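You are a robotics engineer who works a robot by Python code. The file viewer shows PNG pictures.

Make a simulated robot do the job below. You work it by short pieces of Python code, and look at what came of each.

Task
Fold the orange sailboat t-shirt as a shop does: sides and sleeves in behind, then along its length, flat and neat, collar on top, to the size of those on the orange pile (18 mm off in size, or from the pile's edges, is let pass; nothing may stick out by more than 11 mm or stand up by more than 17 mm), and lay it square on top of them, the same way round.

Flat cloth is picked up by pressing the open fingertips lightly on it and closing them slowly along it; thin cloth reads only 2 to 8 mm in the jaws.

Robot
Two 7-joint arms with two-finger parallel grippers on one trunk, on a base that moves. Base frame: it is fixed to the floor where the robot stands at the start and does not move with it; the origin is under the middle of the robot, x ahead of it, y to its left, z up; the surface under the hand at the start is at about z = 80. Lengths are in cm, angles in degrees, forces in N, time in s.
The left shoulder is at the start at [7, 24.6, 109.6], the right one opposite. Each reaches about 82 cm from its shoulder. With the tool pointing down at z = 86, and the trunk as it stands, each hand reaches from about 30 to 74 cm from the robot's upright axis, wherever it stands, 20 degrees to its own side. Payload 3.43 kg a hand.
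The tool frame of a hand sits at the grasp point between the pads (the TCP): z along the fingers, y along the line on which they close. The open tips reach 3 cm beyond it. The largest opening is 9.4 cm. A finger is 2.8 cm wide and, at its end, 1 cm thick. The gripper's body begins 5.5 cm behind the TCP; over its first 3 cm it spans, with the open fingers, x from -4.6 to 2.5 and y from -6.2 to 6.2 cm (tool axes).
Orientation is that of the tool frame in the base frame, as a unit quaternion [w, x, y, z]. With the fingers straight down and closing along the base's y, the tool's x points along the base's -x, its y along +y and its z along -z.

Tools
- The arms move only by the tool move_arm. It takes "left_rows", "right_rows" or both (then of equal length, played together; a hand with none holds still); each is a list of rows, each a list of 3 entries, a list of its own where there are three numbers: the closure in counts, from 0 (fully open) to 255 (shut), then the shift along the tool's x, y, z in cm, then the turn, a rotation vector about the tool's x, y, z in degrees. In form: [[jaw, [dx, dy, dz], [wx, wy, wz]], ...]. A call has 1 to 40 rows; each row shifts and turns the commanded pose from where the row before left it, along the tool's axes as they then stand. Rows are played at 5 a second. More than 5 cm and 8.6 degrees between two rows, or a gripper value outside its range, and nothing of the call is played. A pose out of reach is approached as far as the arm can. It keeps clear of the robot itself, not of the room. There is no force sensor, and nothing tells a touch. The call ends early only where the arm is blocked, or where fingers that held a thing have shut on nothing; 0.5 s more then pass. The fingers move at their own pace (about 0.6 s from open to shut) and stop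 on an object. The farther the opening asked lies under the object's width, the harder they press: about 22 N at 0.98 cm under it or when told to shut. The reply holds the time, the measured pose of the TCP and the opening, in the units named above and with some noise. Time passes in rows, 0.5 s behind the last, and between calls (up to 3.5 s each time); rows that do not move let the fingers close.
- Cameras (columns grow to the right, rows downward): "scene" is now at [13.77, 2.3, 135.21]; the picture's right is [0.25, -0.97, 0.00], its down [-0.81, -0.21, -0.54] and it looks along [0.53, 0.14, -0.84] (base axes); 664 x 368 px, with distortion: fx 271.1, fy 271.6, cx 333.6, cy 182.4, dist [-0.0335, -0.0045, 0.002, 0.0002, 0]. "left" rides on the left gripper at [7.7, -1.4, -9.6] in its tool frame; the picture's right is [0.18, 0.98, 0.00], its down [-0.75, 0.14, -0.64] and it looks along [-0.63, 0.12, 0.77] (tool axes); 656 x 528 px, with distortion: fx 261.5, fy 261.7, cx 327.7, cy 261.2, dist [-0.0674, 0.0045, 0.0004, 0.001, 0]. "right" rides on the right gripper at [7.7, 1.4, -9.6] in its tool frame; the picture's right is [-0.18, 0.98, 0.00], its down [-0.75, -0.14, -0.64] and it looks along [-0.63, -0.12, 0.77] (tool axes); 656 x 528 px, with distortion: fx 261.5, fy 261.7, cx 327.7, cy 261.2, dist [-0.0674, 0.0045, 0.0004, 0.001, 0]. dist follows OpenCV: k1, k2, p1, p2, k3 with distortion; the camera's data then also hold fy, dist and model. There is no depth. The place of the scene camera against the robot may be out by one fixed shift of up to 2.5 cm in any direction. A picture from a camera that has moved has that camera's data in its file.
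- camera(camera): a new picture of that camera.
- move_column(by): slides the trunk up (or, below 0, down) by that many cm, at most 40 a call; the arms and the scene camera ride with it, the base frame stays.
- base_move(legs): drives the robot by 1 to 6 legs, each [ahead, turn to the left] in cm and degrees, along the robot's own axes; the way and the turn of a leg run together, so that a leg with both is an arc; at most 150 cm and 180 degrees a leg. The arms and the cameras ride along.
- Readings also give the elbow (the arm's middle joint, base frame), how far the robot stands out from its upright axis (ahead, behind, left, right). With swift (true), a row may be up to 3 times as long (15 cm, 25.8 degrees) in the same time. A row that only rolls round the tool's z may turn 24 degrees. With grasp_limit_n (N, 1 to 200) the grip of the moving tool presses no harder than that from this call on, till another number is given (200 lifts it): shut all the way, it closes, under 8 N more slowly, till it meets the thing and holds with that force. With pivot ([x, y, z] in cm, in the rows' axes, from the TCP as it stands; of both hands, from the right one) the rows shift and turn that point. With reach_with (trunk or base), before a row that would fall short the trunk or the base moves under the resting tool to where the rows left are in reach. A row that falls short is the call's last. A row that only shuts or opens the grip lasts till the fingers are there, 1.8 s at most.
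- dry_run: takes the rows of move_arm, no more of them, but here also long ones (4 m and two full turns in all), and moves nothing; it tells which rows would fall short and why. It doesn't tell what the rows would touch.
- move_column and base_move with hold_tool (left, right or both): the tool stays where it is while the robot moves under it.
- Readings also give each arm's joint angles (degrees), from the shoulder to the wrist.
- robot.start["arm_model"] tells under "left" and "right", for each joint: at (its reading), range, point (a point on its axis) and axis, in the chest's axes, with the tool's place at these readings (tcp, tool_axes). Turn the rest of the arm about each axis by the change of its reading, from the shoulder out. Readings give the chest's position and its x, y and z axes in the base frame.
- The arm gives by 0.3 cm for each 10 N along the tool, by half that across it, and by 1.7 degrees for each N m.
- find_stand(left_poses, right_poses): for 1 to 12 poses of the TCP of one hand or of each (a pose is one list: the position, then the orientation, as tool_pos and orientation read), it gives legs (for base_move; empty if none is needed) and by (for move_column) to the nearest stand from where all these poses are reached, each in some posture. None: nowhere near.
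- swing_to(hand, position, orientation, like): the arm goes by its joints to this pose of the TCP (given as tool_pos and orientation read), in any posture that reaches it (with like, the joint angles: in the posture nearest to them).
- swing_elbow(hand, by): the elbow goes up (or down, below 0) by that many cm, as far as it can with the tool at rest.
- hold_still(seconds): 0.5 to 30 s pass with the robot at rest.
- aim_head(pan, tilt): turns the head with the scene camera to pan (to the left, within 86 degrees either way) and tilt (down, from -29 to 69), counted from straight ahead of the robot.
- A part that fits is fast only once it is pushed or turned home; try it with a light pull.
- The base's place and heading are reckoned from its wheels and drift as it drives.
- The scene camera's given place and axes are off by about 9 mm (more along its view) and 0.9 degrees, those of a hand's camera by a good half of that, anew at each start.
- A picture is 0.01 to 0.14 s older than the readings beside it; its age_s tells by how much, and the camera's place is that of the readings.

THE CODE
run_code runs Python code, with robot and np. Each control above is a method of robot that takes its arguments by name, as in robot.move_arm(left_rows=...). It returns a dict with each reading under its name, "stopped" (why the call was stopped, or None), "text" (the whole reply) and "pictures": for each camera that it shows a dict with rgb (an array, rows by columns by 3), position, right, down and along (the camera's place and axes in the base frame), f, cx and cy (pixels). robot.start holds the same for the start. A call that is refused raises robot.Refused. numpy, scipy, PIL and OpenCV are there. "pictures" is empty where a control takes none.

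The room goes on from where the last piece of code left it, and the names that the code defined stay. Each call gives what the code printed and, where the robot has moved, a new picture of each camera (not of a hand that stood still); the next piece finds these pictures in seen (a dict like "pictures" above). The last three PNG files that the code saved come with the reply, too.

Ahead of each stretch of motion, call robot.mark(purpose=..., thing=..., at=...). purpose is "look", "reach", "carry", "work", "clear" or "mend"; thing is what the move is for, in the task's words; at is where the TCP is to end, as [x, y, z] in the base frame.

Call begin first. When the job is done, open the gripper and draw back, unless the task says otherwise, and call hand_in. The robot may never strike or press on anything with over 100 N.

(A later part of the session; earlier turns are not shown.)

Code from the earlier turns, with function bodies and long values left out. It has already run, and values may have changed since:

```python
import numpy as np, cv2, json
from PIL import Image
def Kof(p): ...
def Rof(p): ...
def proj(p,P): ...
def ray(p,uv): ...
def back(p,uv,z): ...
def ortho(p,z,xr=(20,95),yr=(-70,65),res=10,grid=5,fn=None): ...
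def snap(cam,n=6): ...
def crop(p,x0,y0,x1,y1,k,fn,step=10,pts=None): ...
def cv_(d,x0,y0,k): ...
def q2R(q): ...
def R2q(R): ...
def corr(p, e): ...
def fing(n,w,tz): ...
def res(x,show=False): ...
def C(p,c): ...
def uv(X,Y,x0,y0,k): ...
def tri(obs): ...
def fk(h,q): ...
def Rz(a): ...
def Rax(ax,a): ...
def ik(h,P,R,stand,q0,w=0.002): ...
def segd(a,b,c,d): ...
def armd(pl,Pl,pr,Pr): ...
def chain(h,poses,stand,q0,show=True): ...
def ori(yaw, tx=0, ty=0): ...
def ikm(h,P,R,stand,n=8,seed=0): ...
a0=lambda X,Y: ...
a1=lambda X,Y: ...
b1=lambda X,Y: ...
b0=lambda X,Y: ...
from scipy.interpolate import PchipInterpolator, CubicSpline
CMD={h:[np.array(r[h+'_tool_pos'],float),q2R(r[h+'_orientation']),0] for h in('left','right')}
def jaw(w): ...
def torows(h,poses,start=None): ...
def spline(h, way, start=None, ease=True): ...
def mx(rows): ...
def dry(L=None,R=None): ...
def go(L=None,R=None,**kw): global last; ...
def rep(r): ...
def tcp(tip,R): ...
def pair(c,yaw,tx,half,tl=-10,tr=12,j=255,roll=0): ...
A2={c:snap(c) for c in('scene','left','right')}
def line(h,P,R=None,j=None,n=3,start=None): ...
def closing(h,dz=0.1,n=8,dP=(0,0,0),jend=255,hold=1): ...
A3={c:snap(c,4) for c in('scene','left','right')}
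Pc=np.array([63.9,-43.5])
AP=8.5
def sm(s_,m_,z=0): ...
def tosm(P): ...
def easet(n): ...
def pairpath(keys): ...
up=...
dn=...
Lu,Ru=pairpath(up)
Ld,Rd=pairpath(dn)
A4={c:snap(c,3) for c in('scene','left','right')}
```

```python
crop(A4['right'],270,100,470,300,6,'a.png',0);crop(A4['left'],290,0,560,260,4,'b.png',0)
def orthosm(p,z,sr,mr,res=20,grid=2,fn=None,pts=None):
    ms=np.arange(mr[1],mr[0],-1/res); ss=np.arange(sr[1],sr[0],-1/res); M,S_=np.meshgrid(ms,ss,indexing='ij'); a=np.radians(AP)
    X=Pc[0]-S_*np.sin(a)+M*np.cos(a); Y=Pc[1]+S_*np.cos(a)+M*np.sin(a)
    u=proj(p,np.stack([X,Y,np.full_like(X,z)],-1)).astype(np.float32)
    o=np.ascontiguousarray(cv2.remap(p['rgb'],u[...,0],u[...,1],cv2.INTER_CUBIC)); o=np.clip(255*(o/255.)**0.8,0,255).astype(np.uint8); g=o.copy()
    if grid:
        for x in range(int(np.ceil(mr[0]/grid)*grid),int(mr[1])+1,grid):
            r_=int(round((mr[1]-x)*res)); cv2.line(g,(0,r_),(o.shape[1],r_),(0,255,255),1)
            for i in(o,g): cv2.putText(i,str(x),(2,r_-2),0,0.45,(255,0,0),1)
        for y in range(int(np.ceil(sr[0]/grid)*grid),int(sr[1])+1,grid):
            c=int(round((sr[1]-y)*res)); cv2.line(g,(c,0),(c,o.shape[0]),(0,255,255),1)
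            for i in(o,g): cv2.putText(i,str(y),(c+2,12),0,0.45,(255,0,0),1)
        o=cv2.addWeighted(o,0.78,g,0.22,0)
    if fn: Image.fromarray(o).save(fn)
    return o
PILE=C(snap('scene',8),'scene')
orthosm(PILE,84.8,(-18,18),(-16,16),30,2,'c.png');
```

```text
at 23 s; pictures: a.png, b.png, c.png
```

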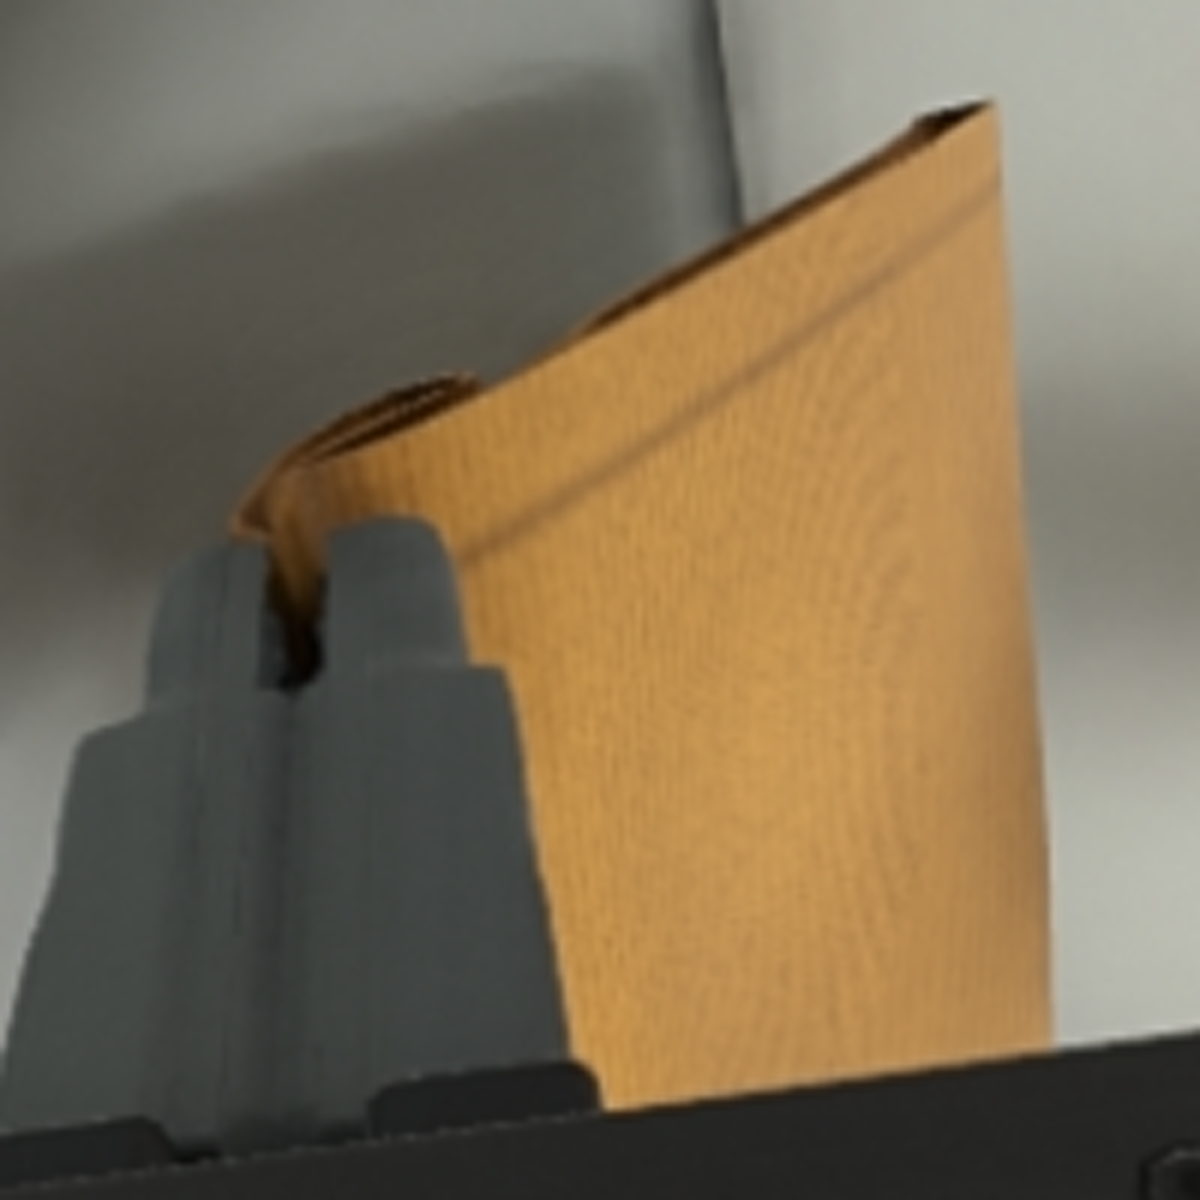

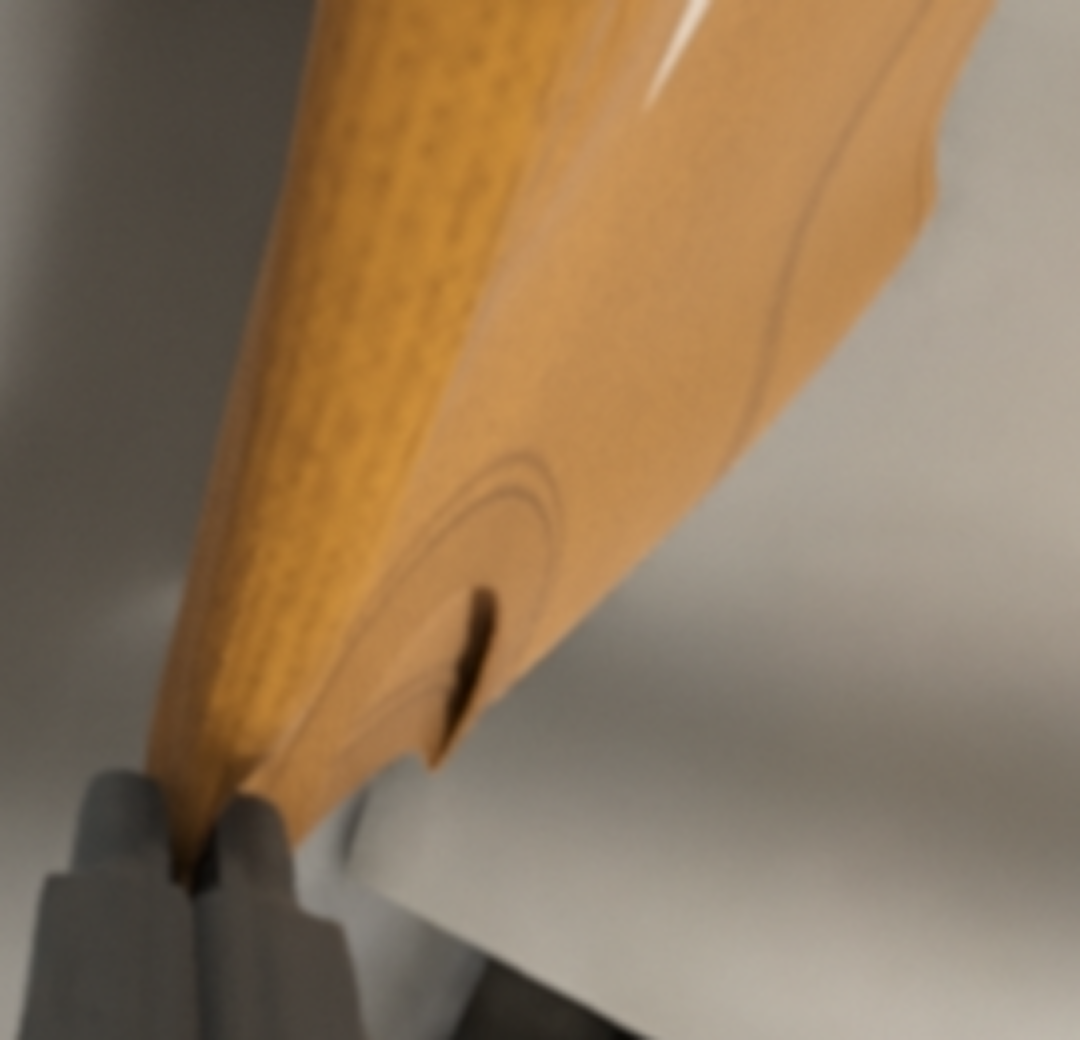

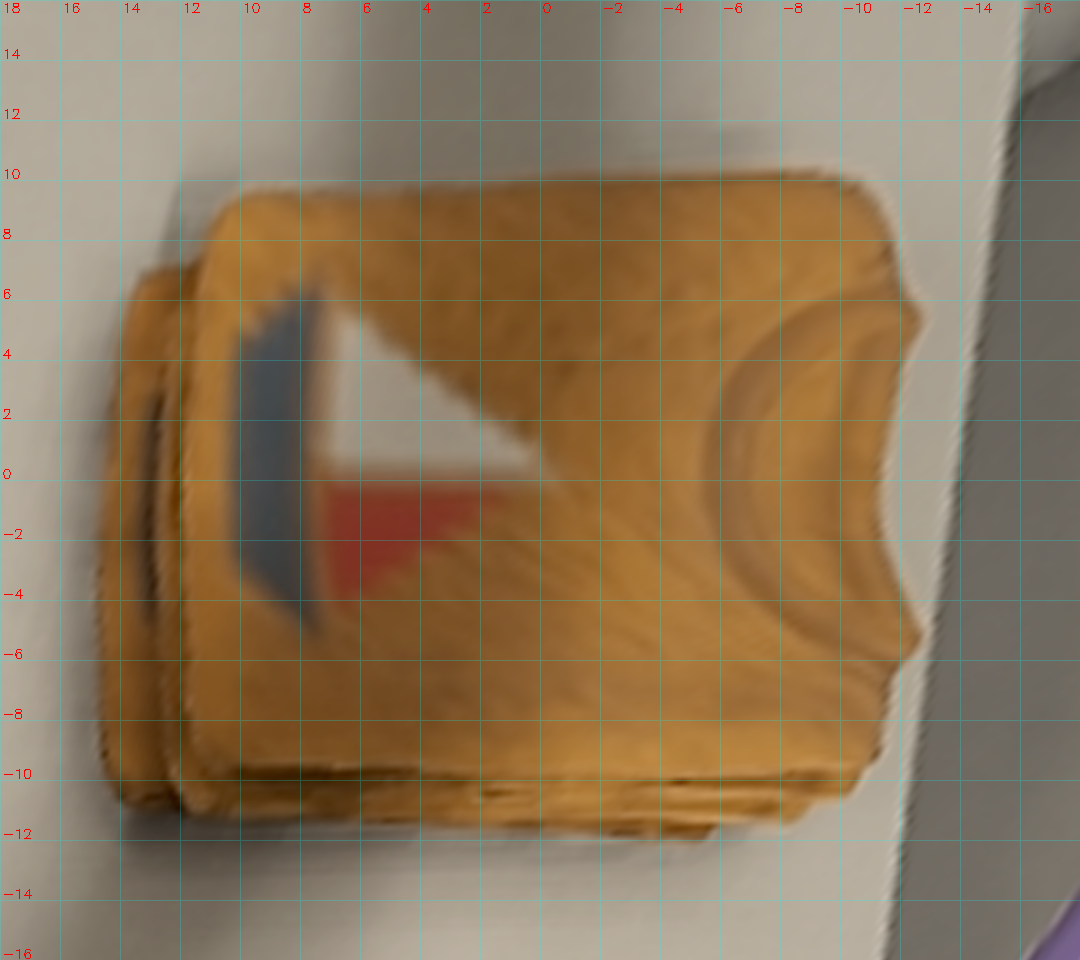

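```python
im=A2['right']['rgb'].copy(); im=np.clip(255*(im/255.)**0.75,0,255).astype(np.uint8)
crop(im,0,370,120,500,10,'a.png')
R2=C(A2['right'],'right')
o=[orthosm(R2,z,(-16,18),(-14,14),16,2) for z in(82.5,83.5,84.5,85.5)]; o2=[orthosm(PILE,z,(-16,18),(-14,14),16,2) for z in(82.5,83.5,84.5,85.5)]
Image.fromarray(np.vstack([np.hstack(o),np.hstack(o2)])).save('b.png')
```

```text
at 23 s; pictures: a.png
```

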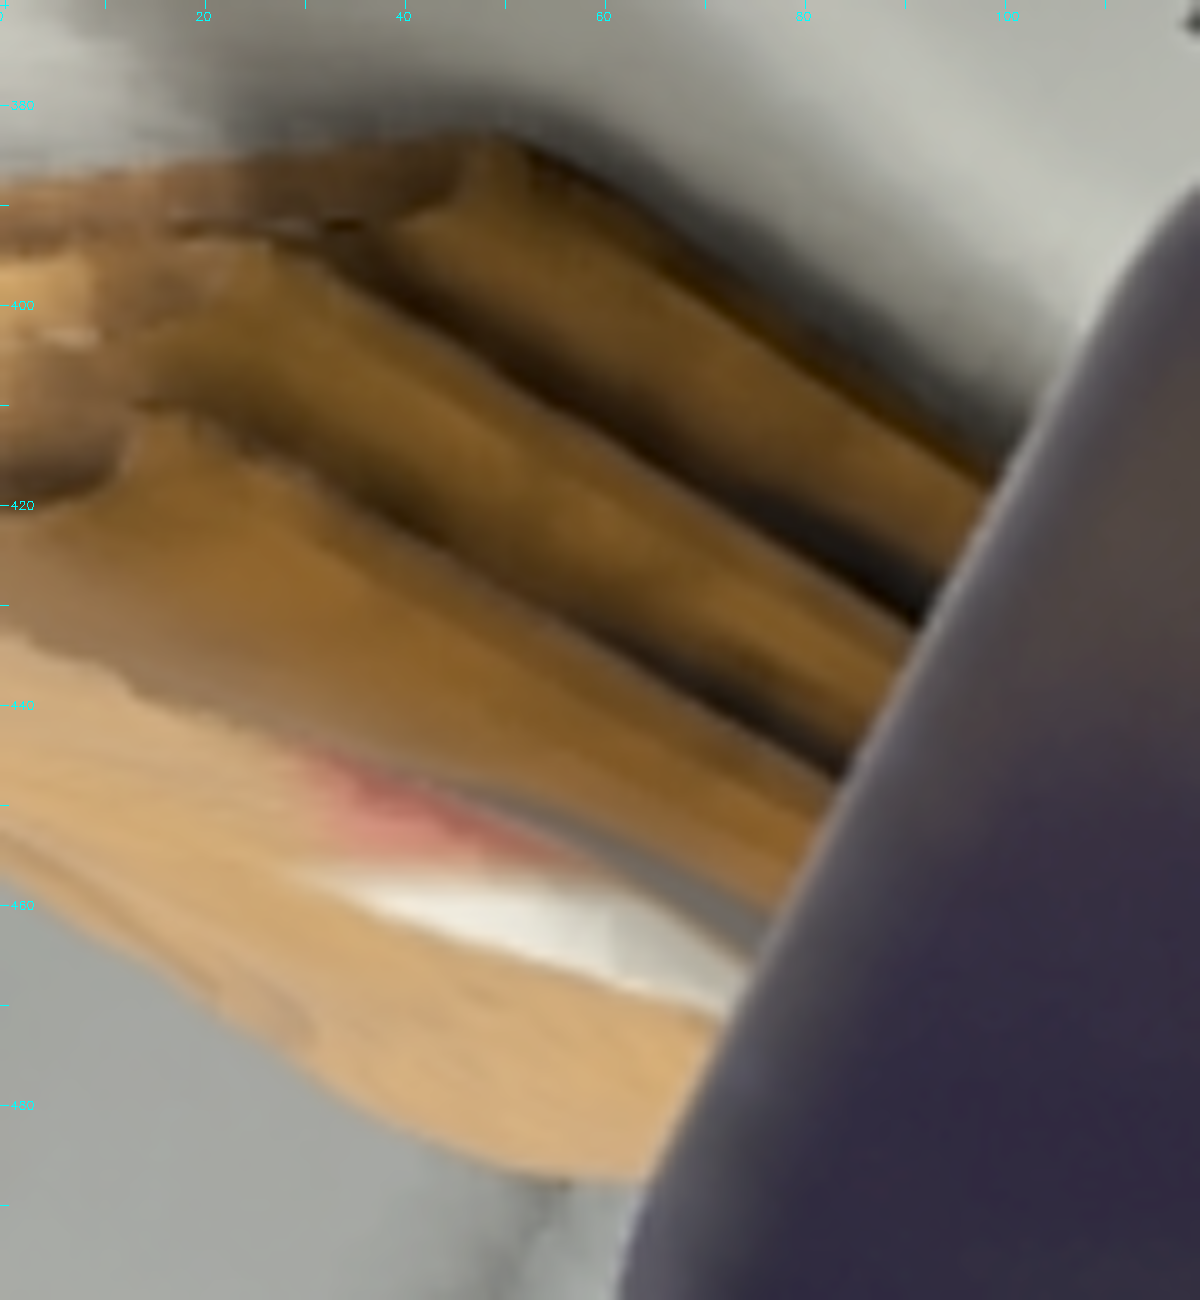

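```python
c2=lambda X,Y:(R2,uv(X,Y,0,370,10))
print('red corner',tri([a1(585,738),c2(285,745)]))
print('sail tip',tri([a1(830,572),c2(290,875)]))
print('red mast foot',tri([a1(482,550),c2(595,868)]))
print('far shoulder',tri([a1(1040,220),c2(480,1165)]))
print('table corner',tri([a1(0,0),c2(560,1185)])[0], back(R2,[uv(480,130,0,370,10),uv(980,480,0,370,10)],80), tosm(back(R2,[uv(480,130,0,370,10),uv(900,370,0,370,10)],80.0)))
```

```text
red corner (array([ 58.25867933, -37.15067535,  85.35799168]), [array([-0.4, -0.8]), array([-1.1, -0.9])])
sail tip (array([ 63.82250497, -43.95819109,  84.94811545]), [array([-0.3, -0.5]), array([-0.7, -0.6])])
red mast foot (array([ 62.62427646, -36.11136637,  85.02891166]), [array([0.1, 0.2]), array([0.4, 0.2])])
far shoulder (array([ 74.98747851, -51.56672027,  85.4115749 ]), [array([-0.4, -0.6]), array([-0.8, -0.6])])
table corner [ 61.9929766  -24.19056922  92.62256369] [[ 53.39275043 -34.19576959  80.        ]
 [ 61.81068275 -32.88545768  80.        ]] [[10.75510184 -9.01658368]
 [12.24784756 -3.18953328]]
at 23 s; pictures: none, as the robot has not moved
```

```python
dn=[(0,82.7,3.9,118.5,86,35,22.05),(2.5,82.3,3.7,115.5,88,34,22.05),(7,*sm(43.6,20.3,106.5),97.5,30,22.05),(12,*sm(43.6,8.3,95.5),98.5,20,22.05),(17,*sm(43.6,-3,85.3),98.5,9,22.05),(21,*sm(43.6,-8.1,81.4),98.5,3,21.9)]
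Ld,Rd=pairpath(dn); d=dry(Ld,Rd)
if 'every row' in d['text']:
    robot.mark(purpose="work",thing="orange sailboat t-shirt",at=Ld[-1][0].tolist())
    go(Ld,Rd)
    A5={c:snap(c,3) for c in('scene','left','right')}
    orthosm(C(A5['scene'],'scene'),80.4,(10,76),(-18,34),20,2,'a.png')
```

```text
{'left_rows': (np.float64(3.94), np.float64(3.33)), 'right_rows': (np.float64(3.85), np.float64(3.33))}
every row is in reach
t 27.3 stopped None chest [13.02, -0.38, 109.7]
left [46.09 19.6  84.36] off [-0.03  0.    0.  ] [ 0.2 -0.1 -0. ] w 0.45 q [156.7, -5.3, 12.0, 143.0, -29.2, -19.9, 153.8] elbow [35.5, 19.5, 135.0]
right [ 52.51 -22.88  84.36] off [ 0.04 -0.03 -0.01] [-0.1 -0.2  0.2] w 0.36 q [77.7, 57.4, 90.9, 126.1, -71.8, -111.4, 3.0] elbow [34.4, -49.4, 105.9]
at 28 s; pictures: scene, right, left, a.png
```

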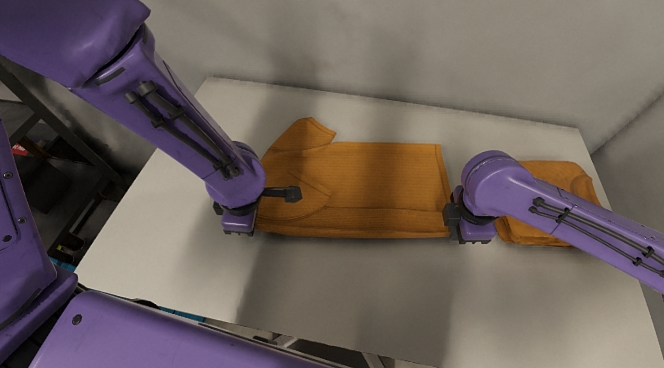

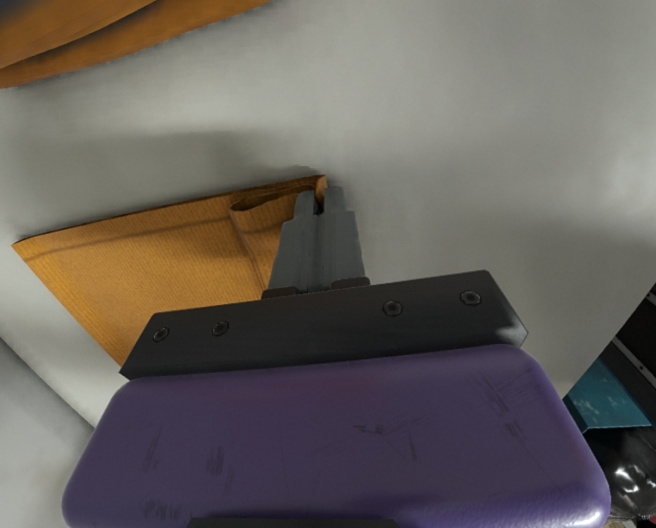

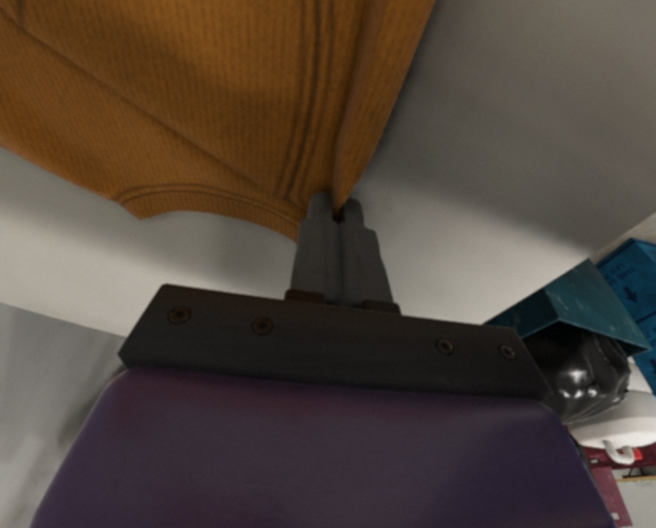

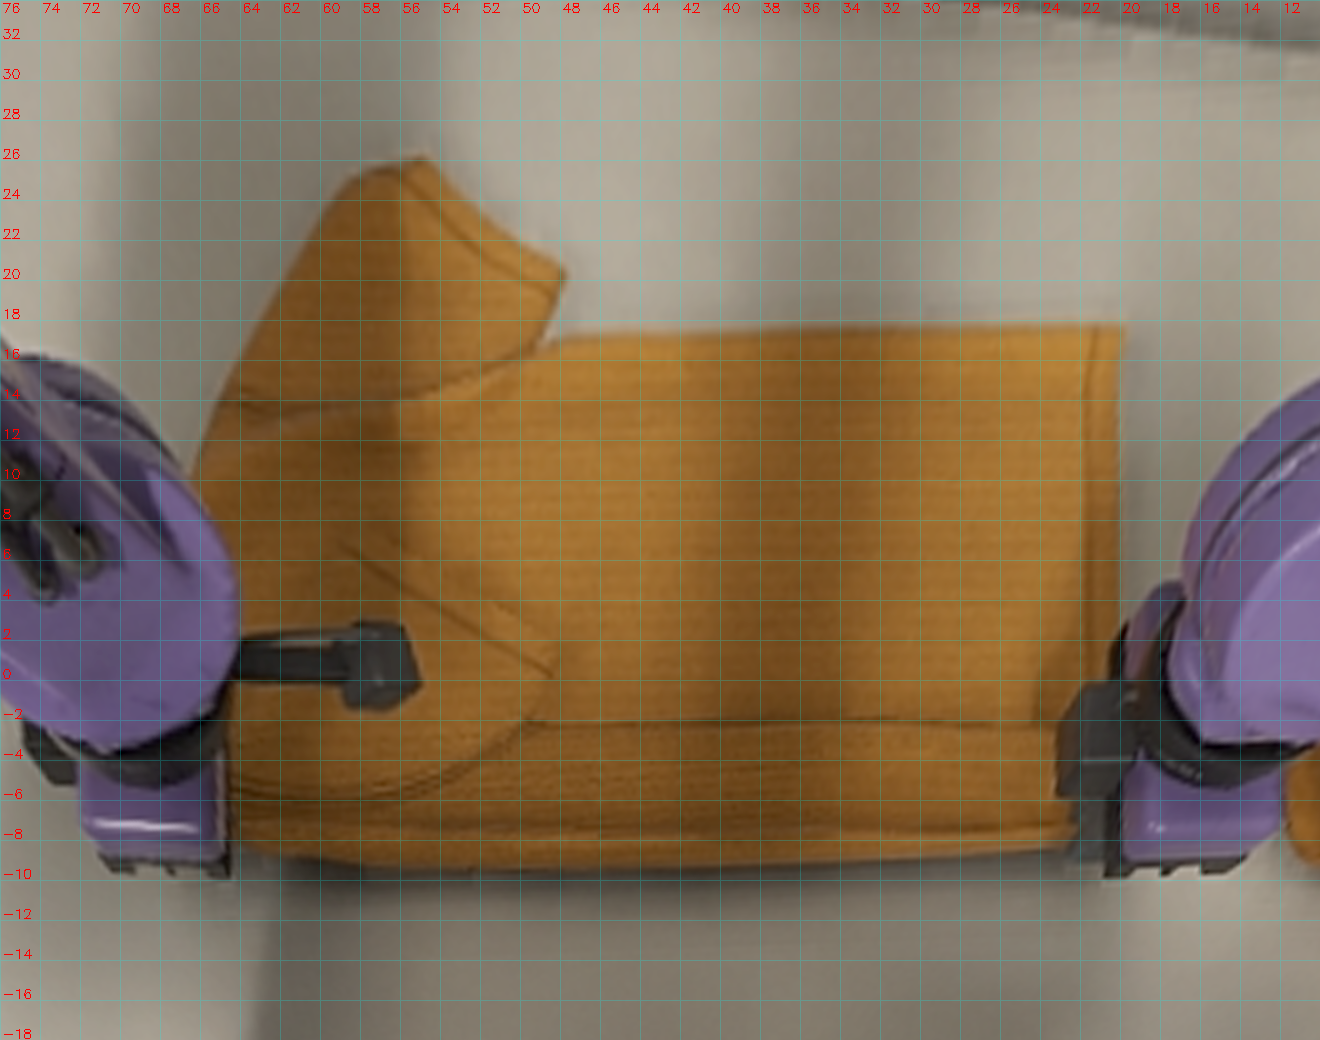

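```python
nv=sm(0,1)-sm(0,0); sv=sm(1,0)-sm(0,0); Z=np.array([0,0,1.])
RV=ori(98.5)
def rel(h,target,R2,w):
    P,R,j=CMD[h]
    a=[(P-0.5*nv+0.1*Z,R,jaw(1.8)),(P-1.2*nv+0.3*Z,R,jaw(3.0)),(P-1.7*nv+0.8*Z,R,jaw(3.8)),(P-2.0*nv+2.2*Z,R,jaw(3.8)),(P-1.8*nv+4.5*Z,R,jaw(3.8))]
    T=tcp(target,R2); mid=(a[-1][0]+T)/2; mid[2]=T[2]+2
    b=spline(h,[(2,P+1.0*nv+7.5*Z,R,jaw(3.8)),(6,mid,R2,jaw(w)),(12,T,R2,jaw(w))],start=a[-1])
    return a+b
L=rel('left',sm(56,22,87),RV,3.6); R=rel('right',sm(21.9,15.5,87),RV,3.6)
d=dry(L,R)
if 'every row' in d['text']:
    robot.mark(purpose="reach",thing="far side and sleeve of the t-shirt",at=L[-1][0].tolist())
    go(L,R)
    A6={c:snap(c,3) for c in('scene','left','right')}
    orthosm(C(A6['scene'],'scene'),80.4,(10,76),(-18,34),20,2,'a.png')
    orthosm(C(A6['left'],'left'),80.3,(40,76),(-12,34),25,2,'b.png')
    orthosm(C(A6['right'],'right'),80.3,(10,46),(-12,34),25,2,'c.png')
```

```text
{'left_rows': (np.float64(4.67), np.float64(2.75)), 'right_rows': (np.float64(3.18), np.float64(2.48))}
left hand would fall short: row 2, 3, 4 (row 2: joint 4 at its end (1 is at the shoulder); short by 0.7 cm and 0.0 degrees; another posture of the arm reaches the last pose; with reach_with the robot looks for a place from which the rows are in reach)
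at 28 s; pictures: scene
```

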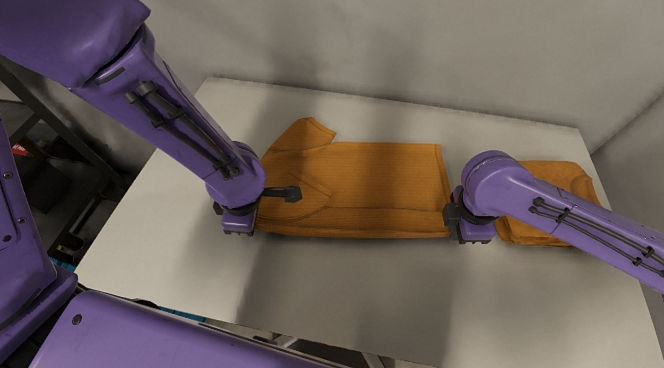

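```python
def rel(h,target,R2,w,tl):
    P,R,j=CMD[h]; T0=P+3*R[:,2]; a=[]
    for dm,dz,t,ww in[(-.5,.1,1,1.8),(-1.2,.3,-1,3.0),(-1.7,.8,-3,3.8),(-1.9,2.2,-5,3.8),(-1.4,4.5,-6,3.8)]:
        Ri=ori(98.5,t,tl); a.append((tcp(T0+dm*nv+dz*Z,Ri),Ri,jaw(ww)))
    T=tcp(target,R2); mid=(a[-1][0]+T)/2; mid[2]=T[2]+2
    b=spline(h,[(2,P+2.0*nv+7*Z,a[-1][1],jaw(3.8)),(7,mid,R2,jaw(w)),(14,T,R2,jaw(w))],start=a[-1])
    return a+b
L=rel('left',sm(56,22,87),RV,3.6,-9); R=rel('right',sm(21.9,15.5,87),RV,3.6,8)
d=dry(L,R)
if 'every row' in d['text']:
    robot.mark(purpose="reach",thing="far side and sleeve of the t-shirt",at=L[-1][0].tolist())
    go(L,R)
    A6={c:snap(c,3) for c in('scene','left','right')}
    orthosm(C(A6['scene'],'scene'),80.4,(10,76),(-18,34),20,2,'a.png')
    orthosm(C(A6['left'],'left'),80.3,(40,76),(-12,34),25,2,'b.png')
    orthosm(C(A6['right'],'right'),80.3,(10,46),(-12,34),25,2,'c.png')
```

```text
{'left_rows': (np.float64(3.38), np.float64(2.45)), 'right_rows': (np.float64(2.36), np.float64(2.27))}
every row is in reach
t 32.4 stopped None chest [13.04, -0.38, 109.58]
left [77.41 15.2  89.94] off [ 0.03  0.06 -0.06] [-0.   0.2 -0.1] w 3.53 q [120.9, 7.6, 20.4, 62.8, -3.5, -73.8, 139.1] elbow [48.0, 24.7, 122.0]
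right [ 76.03 -19.52  89.93] off [ 0.04  0.03 -0.07] [-0.1  0.4  0.3] w 3.75 q [83.9, 19.3, 100.9, 55.1, -61.3, -115.7, -29.3] elbow [46.0, -34.2, 107.2]
at 32 s; pictures: scene, right, left, a.png, b.png, c.png
```

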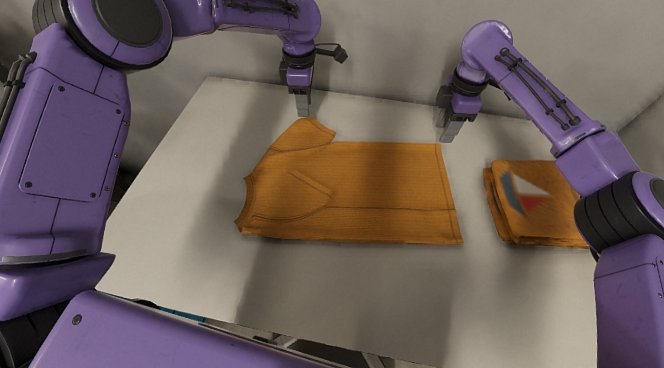

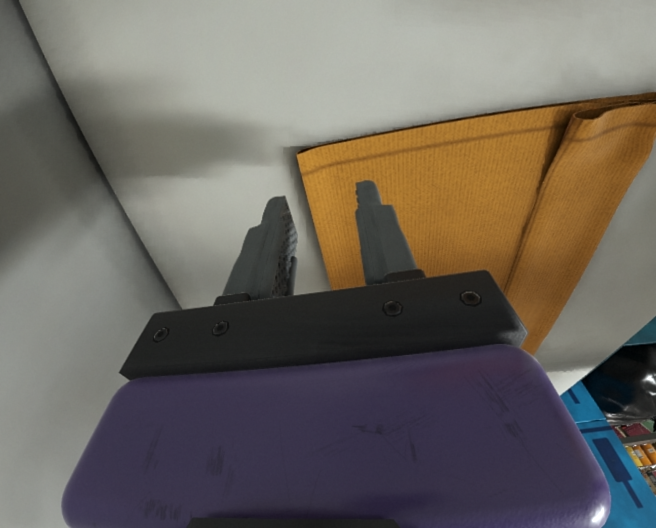

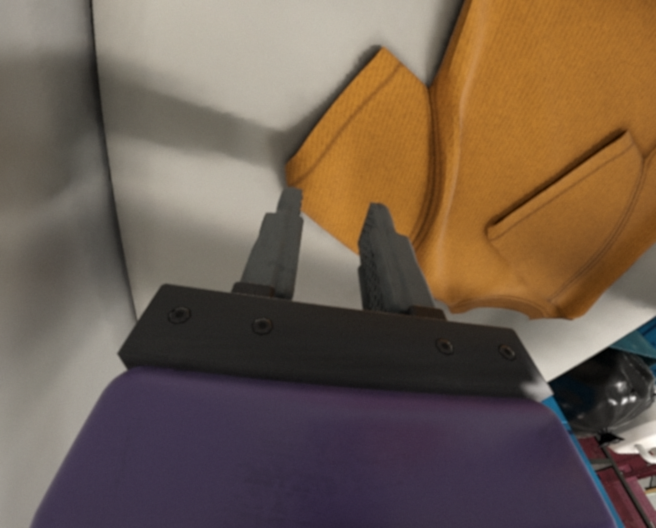

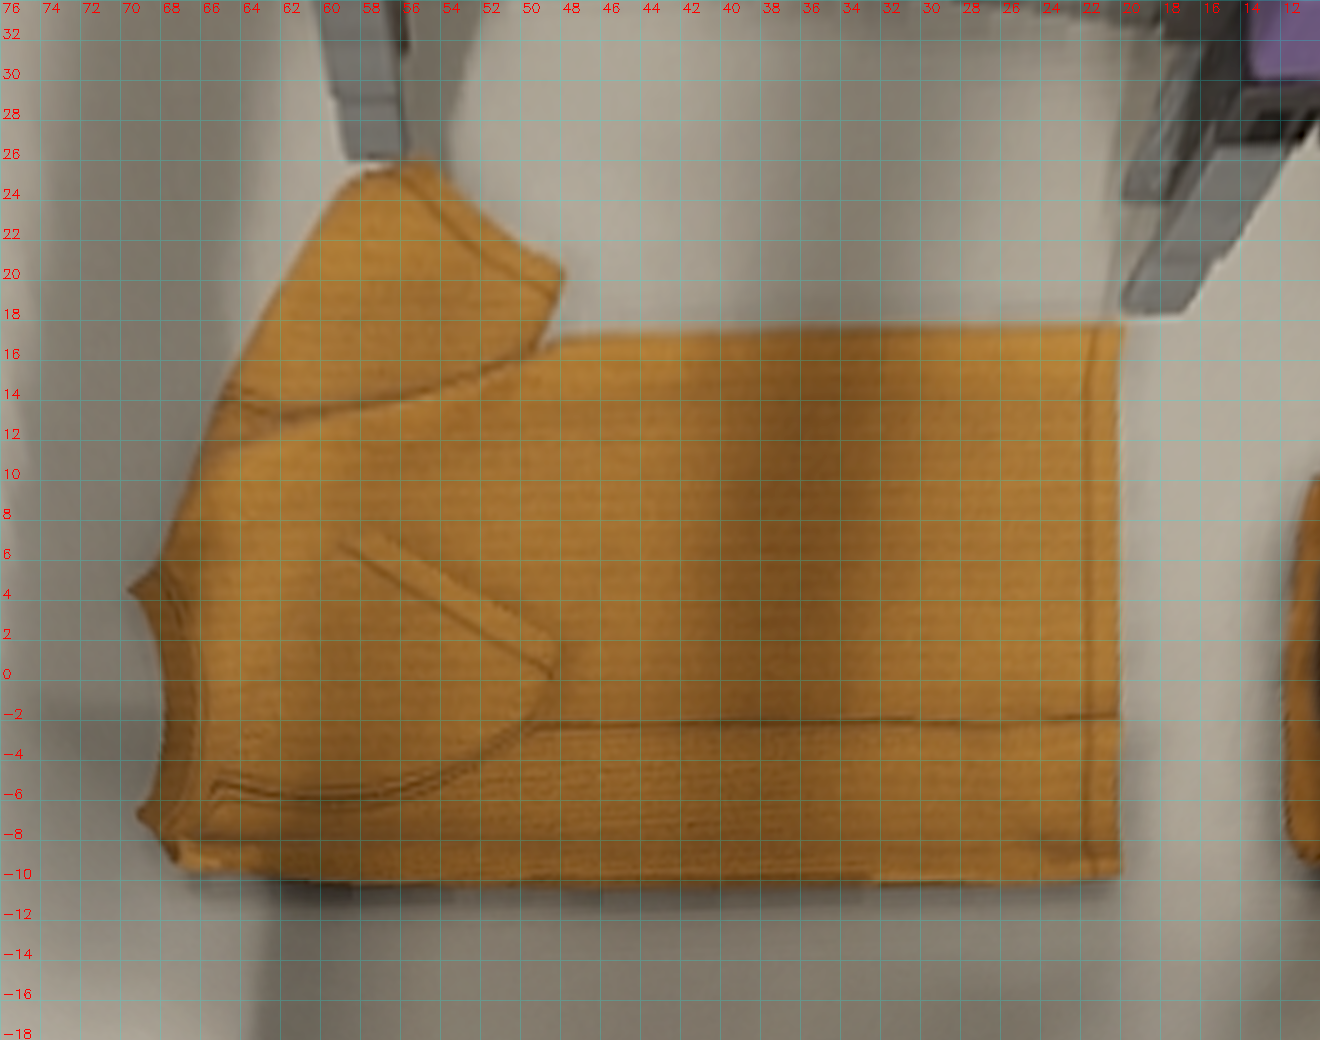

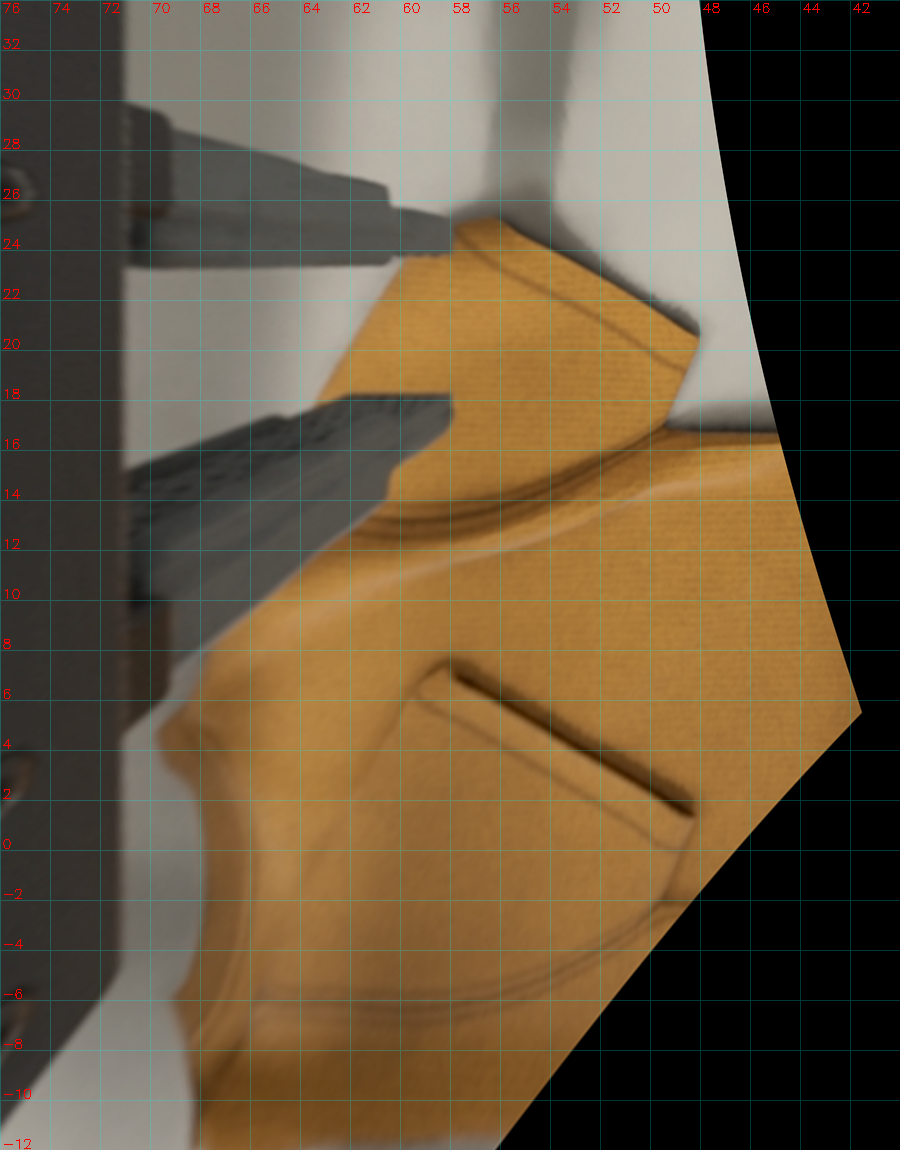

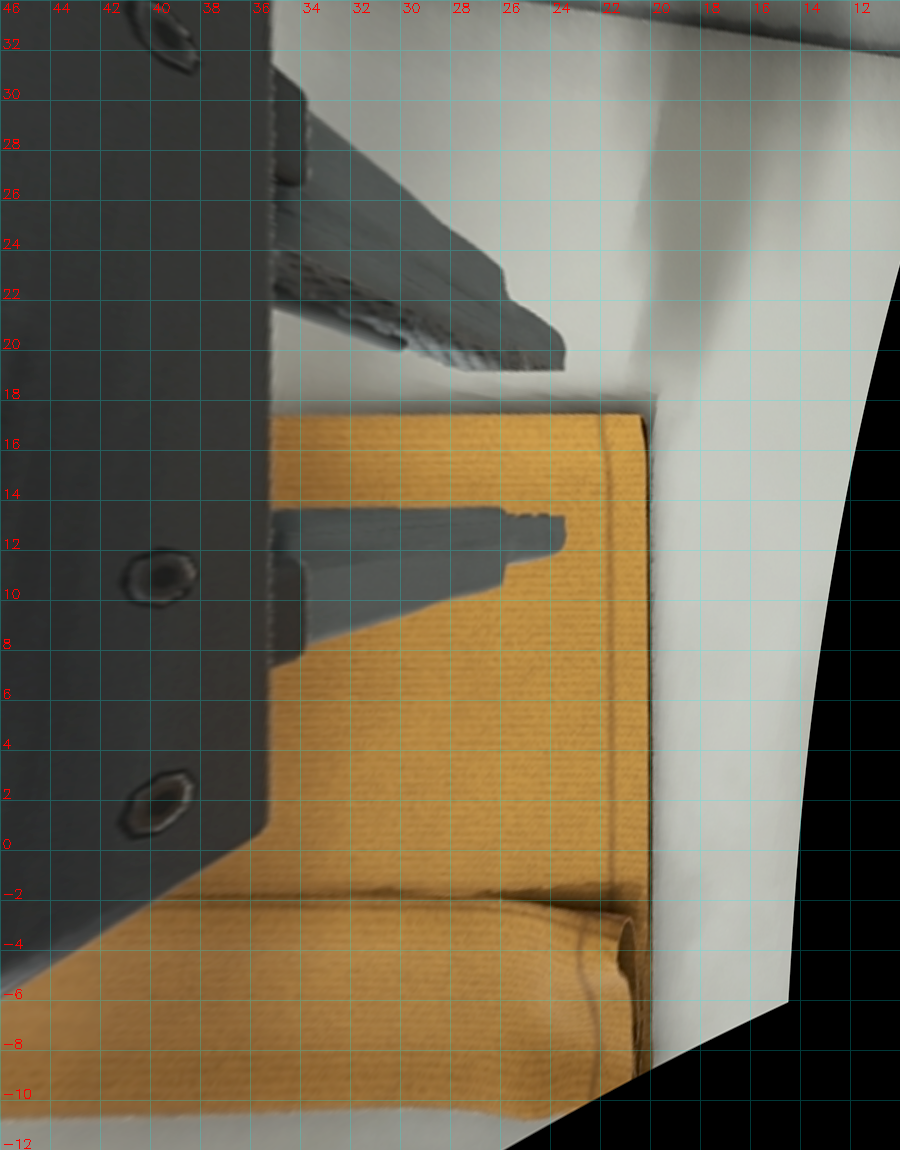

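```python
crop(A6['left'],260,20,656,340,4,'a.png',0);crop(A6['right'],280,70,656,370,4,'b.png',0);crop(A6['scene'],220,100,480,260,7,'c.png',0)
```

```text
at 32 s; pictures: a.png, b.png, c.png
```

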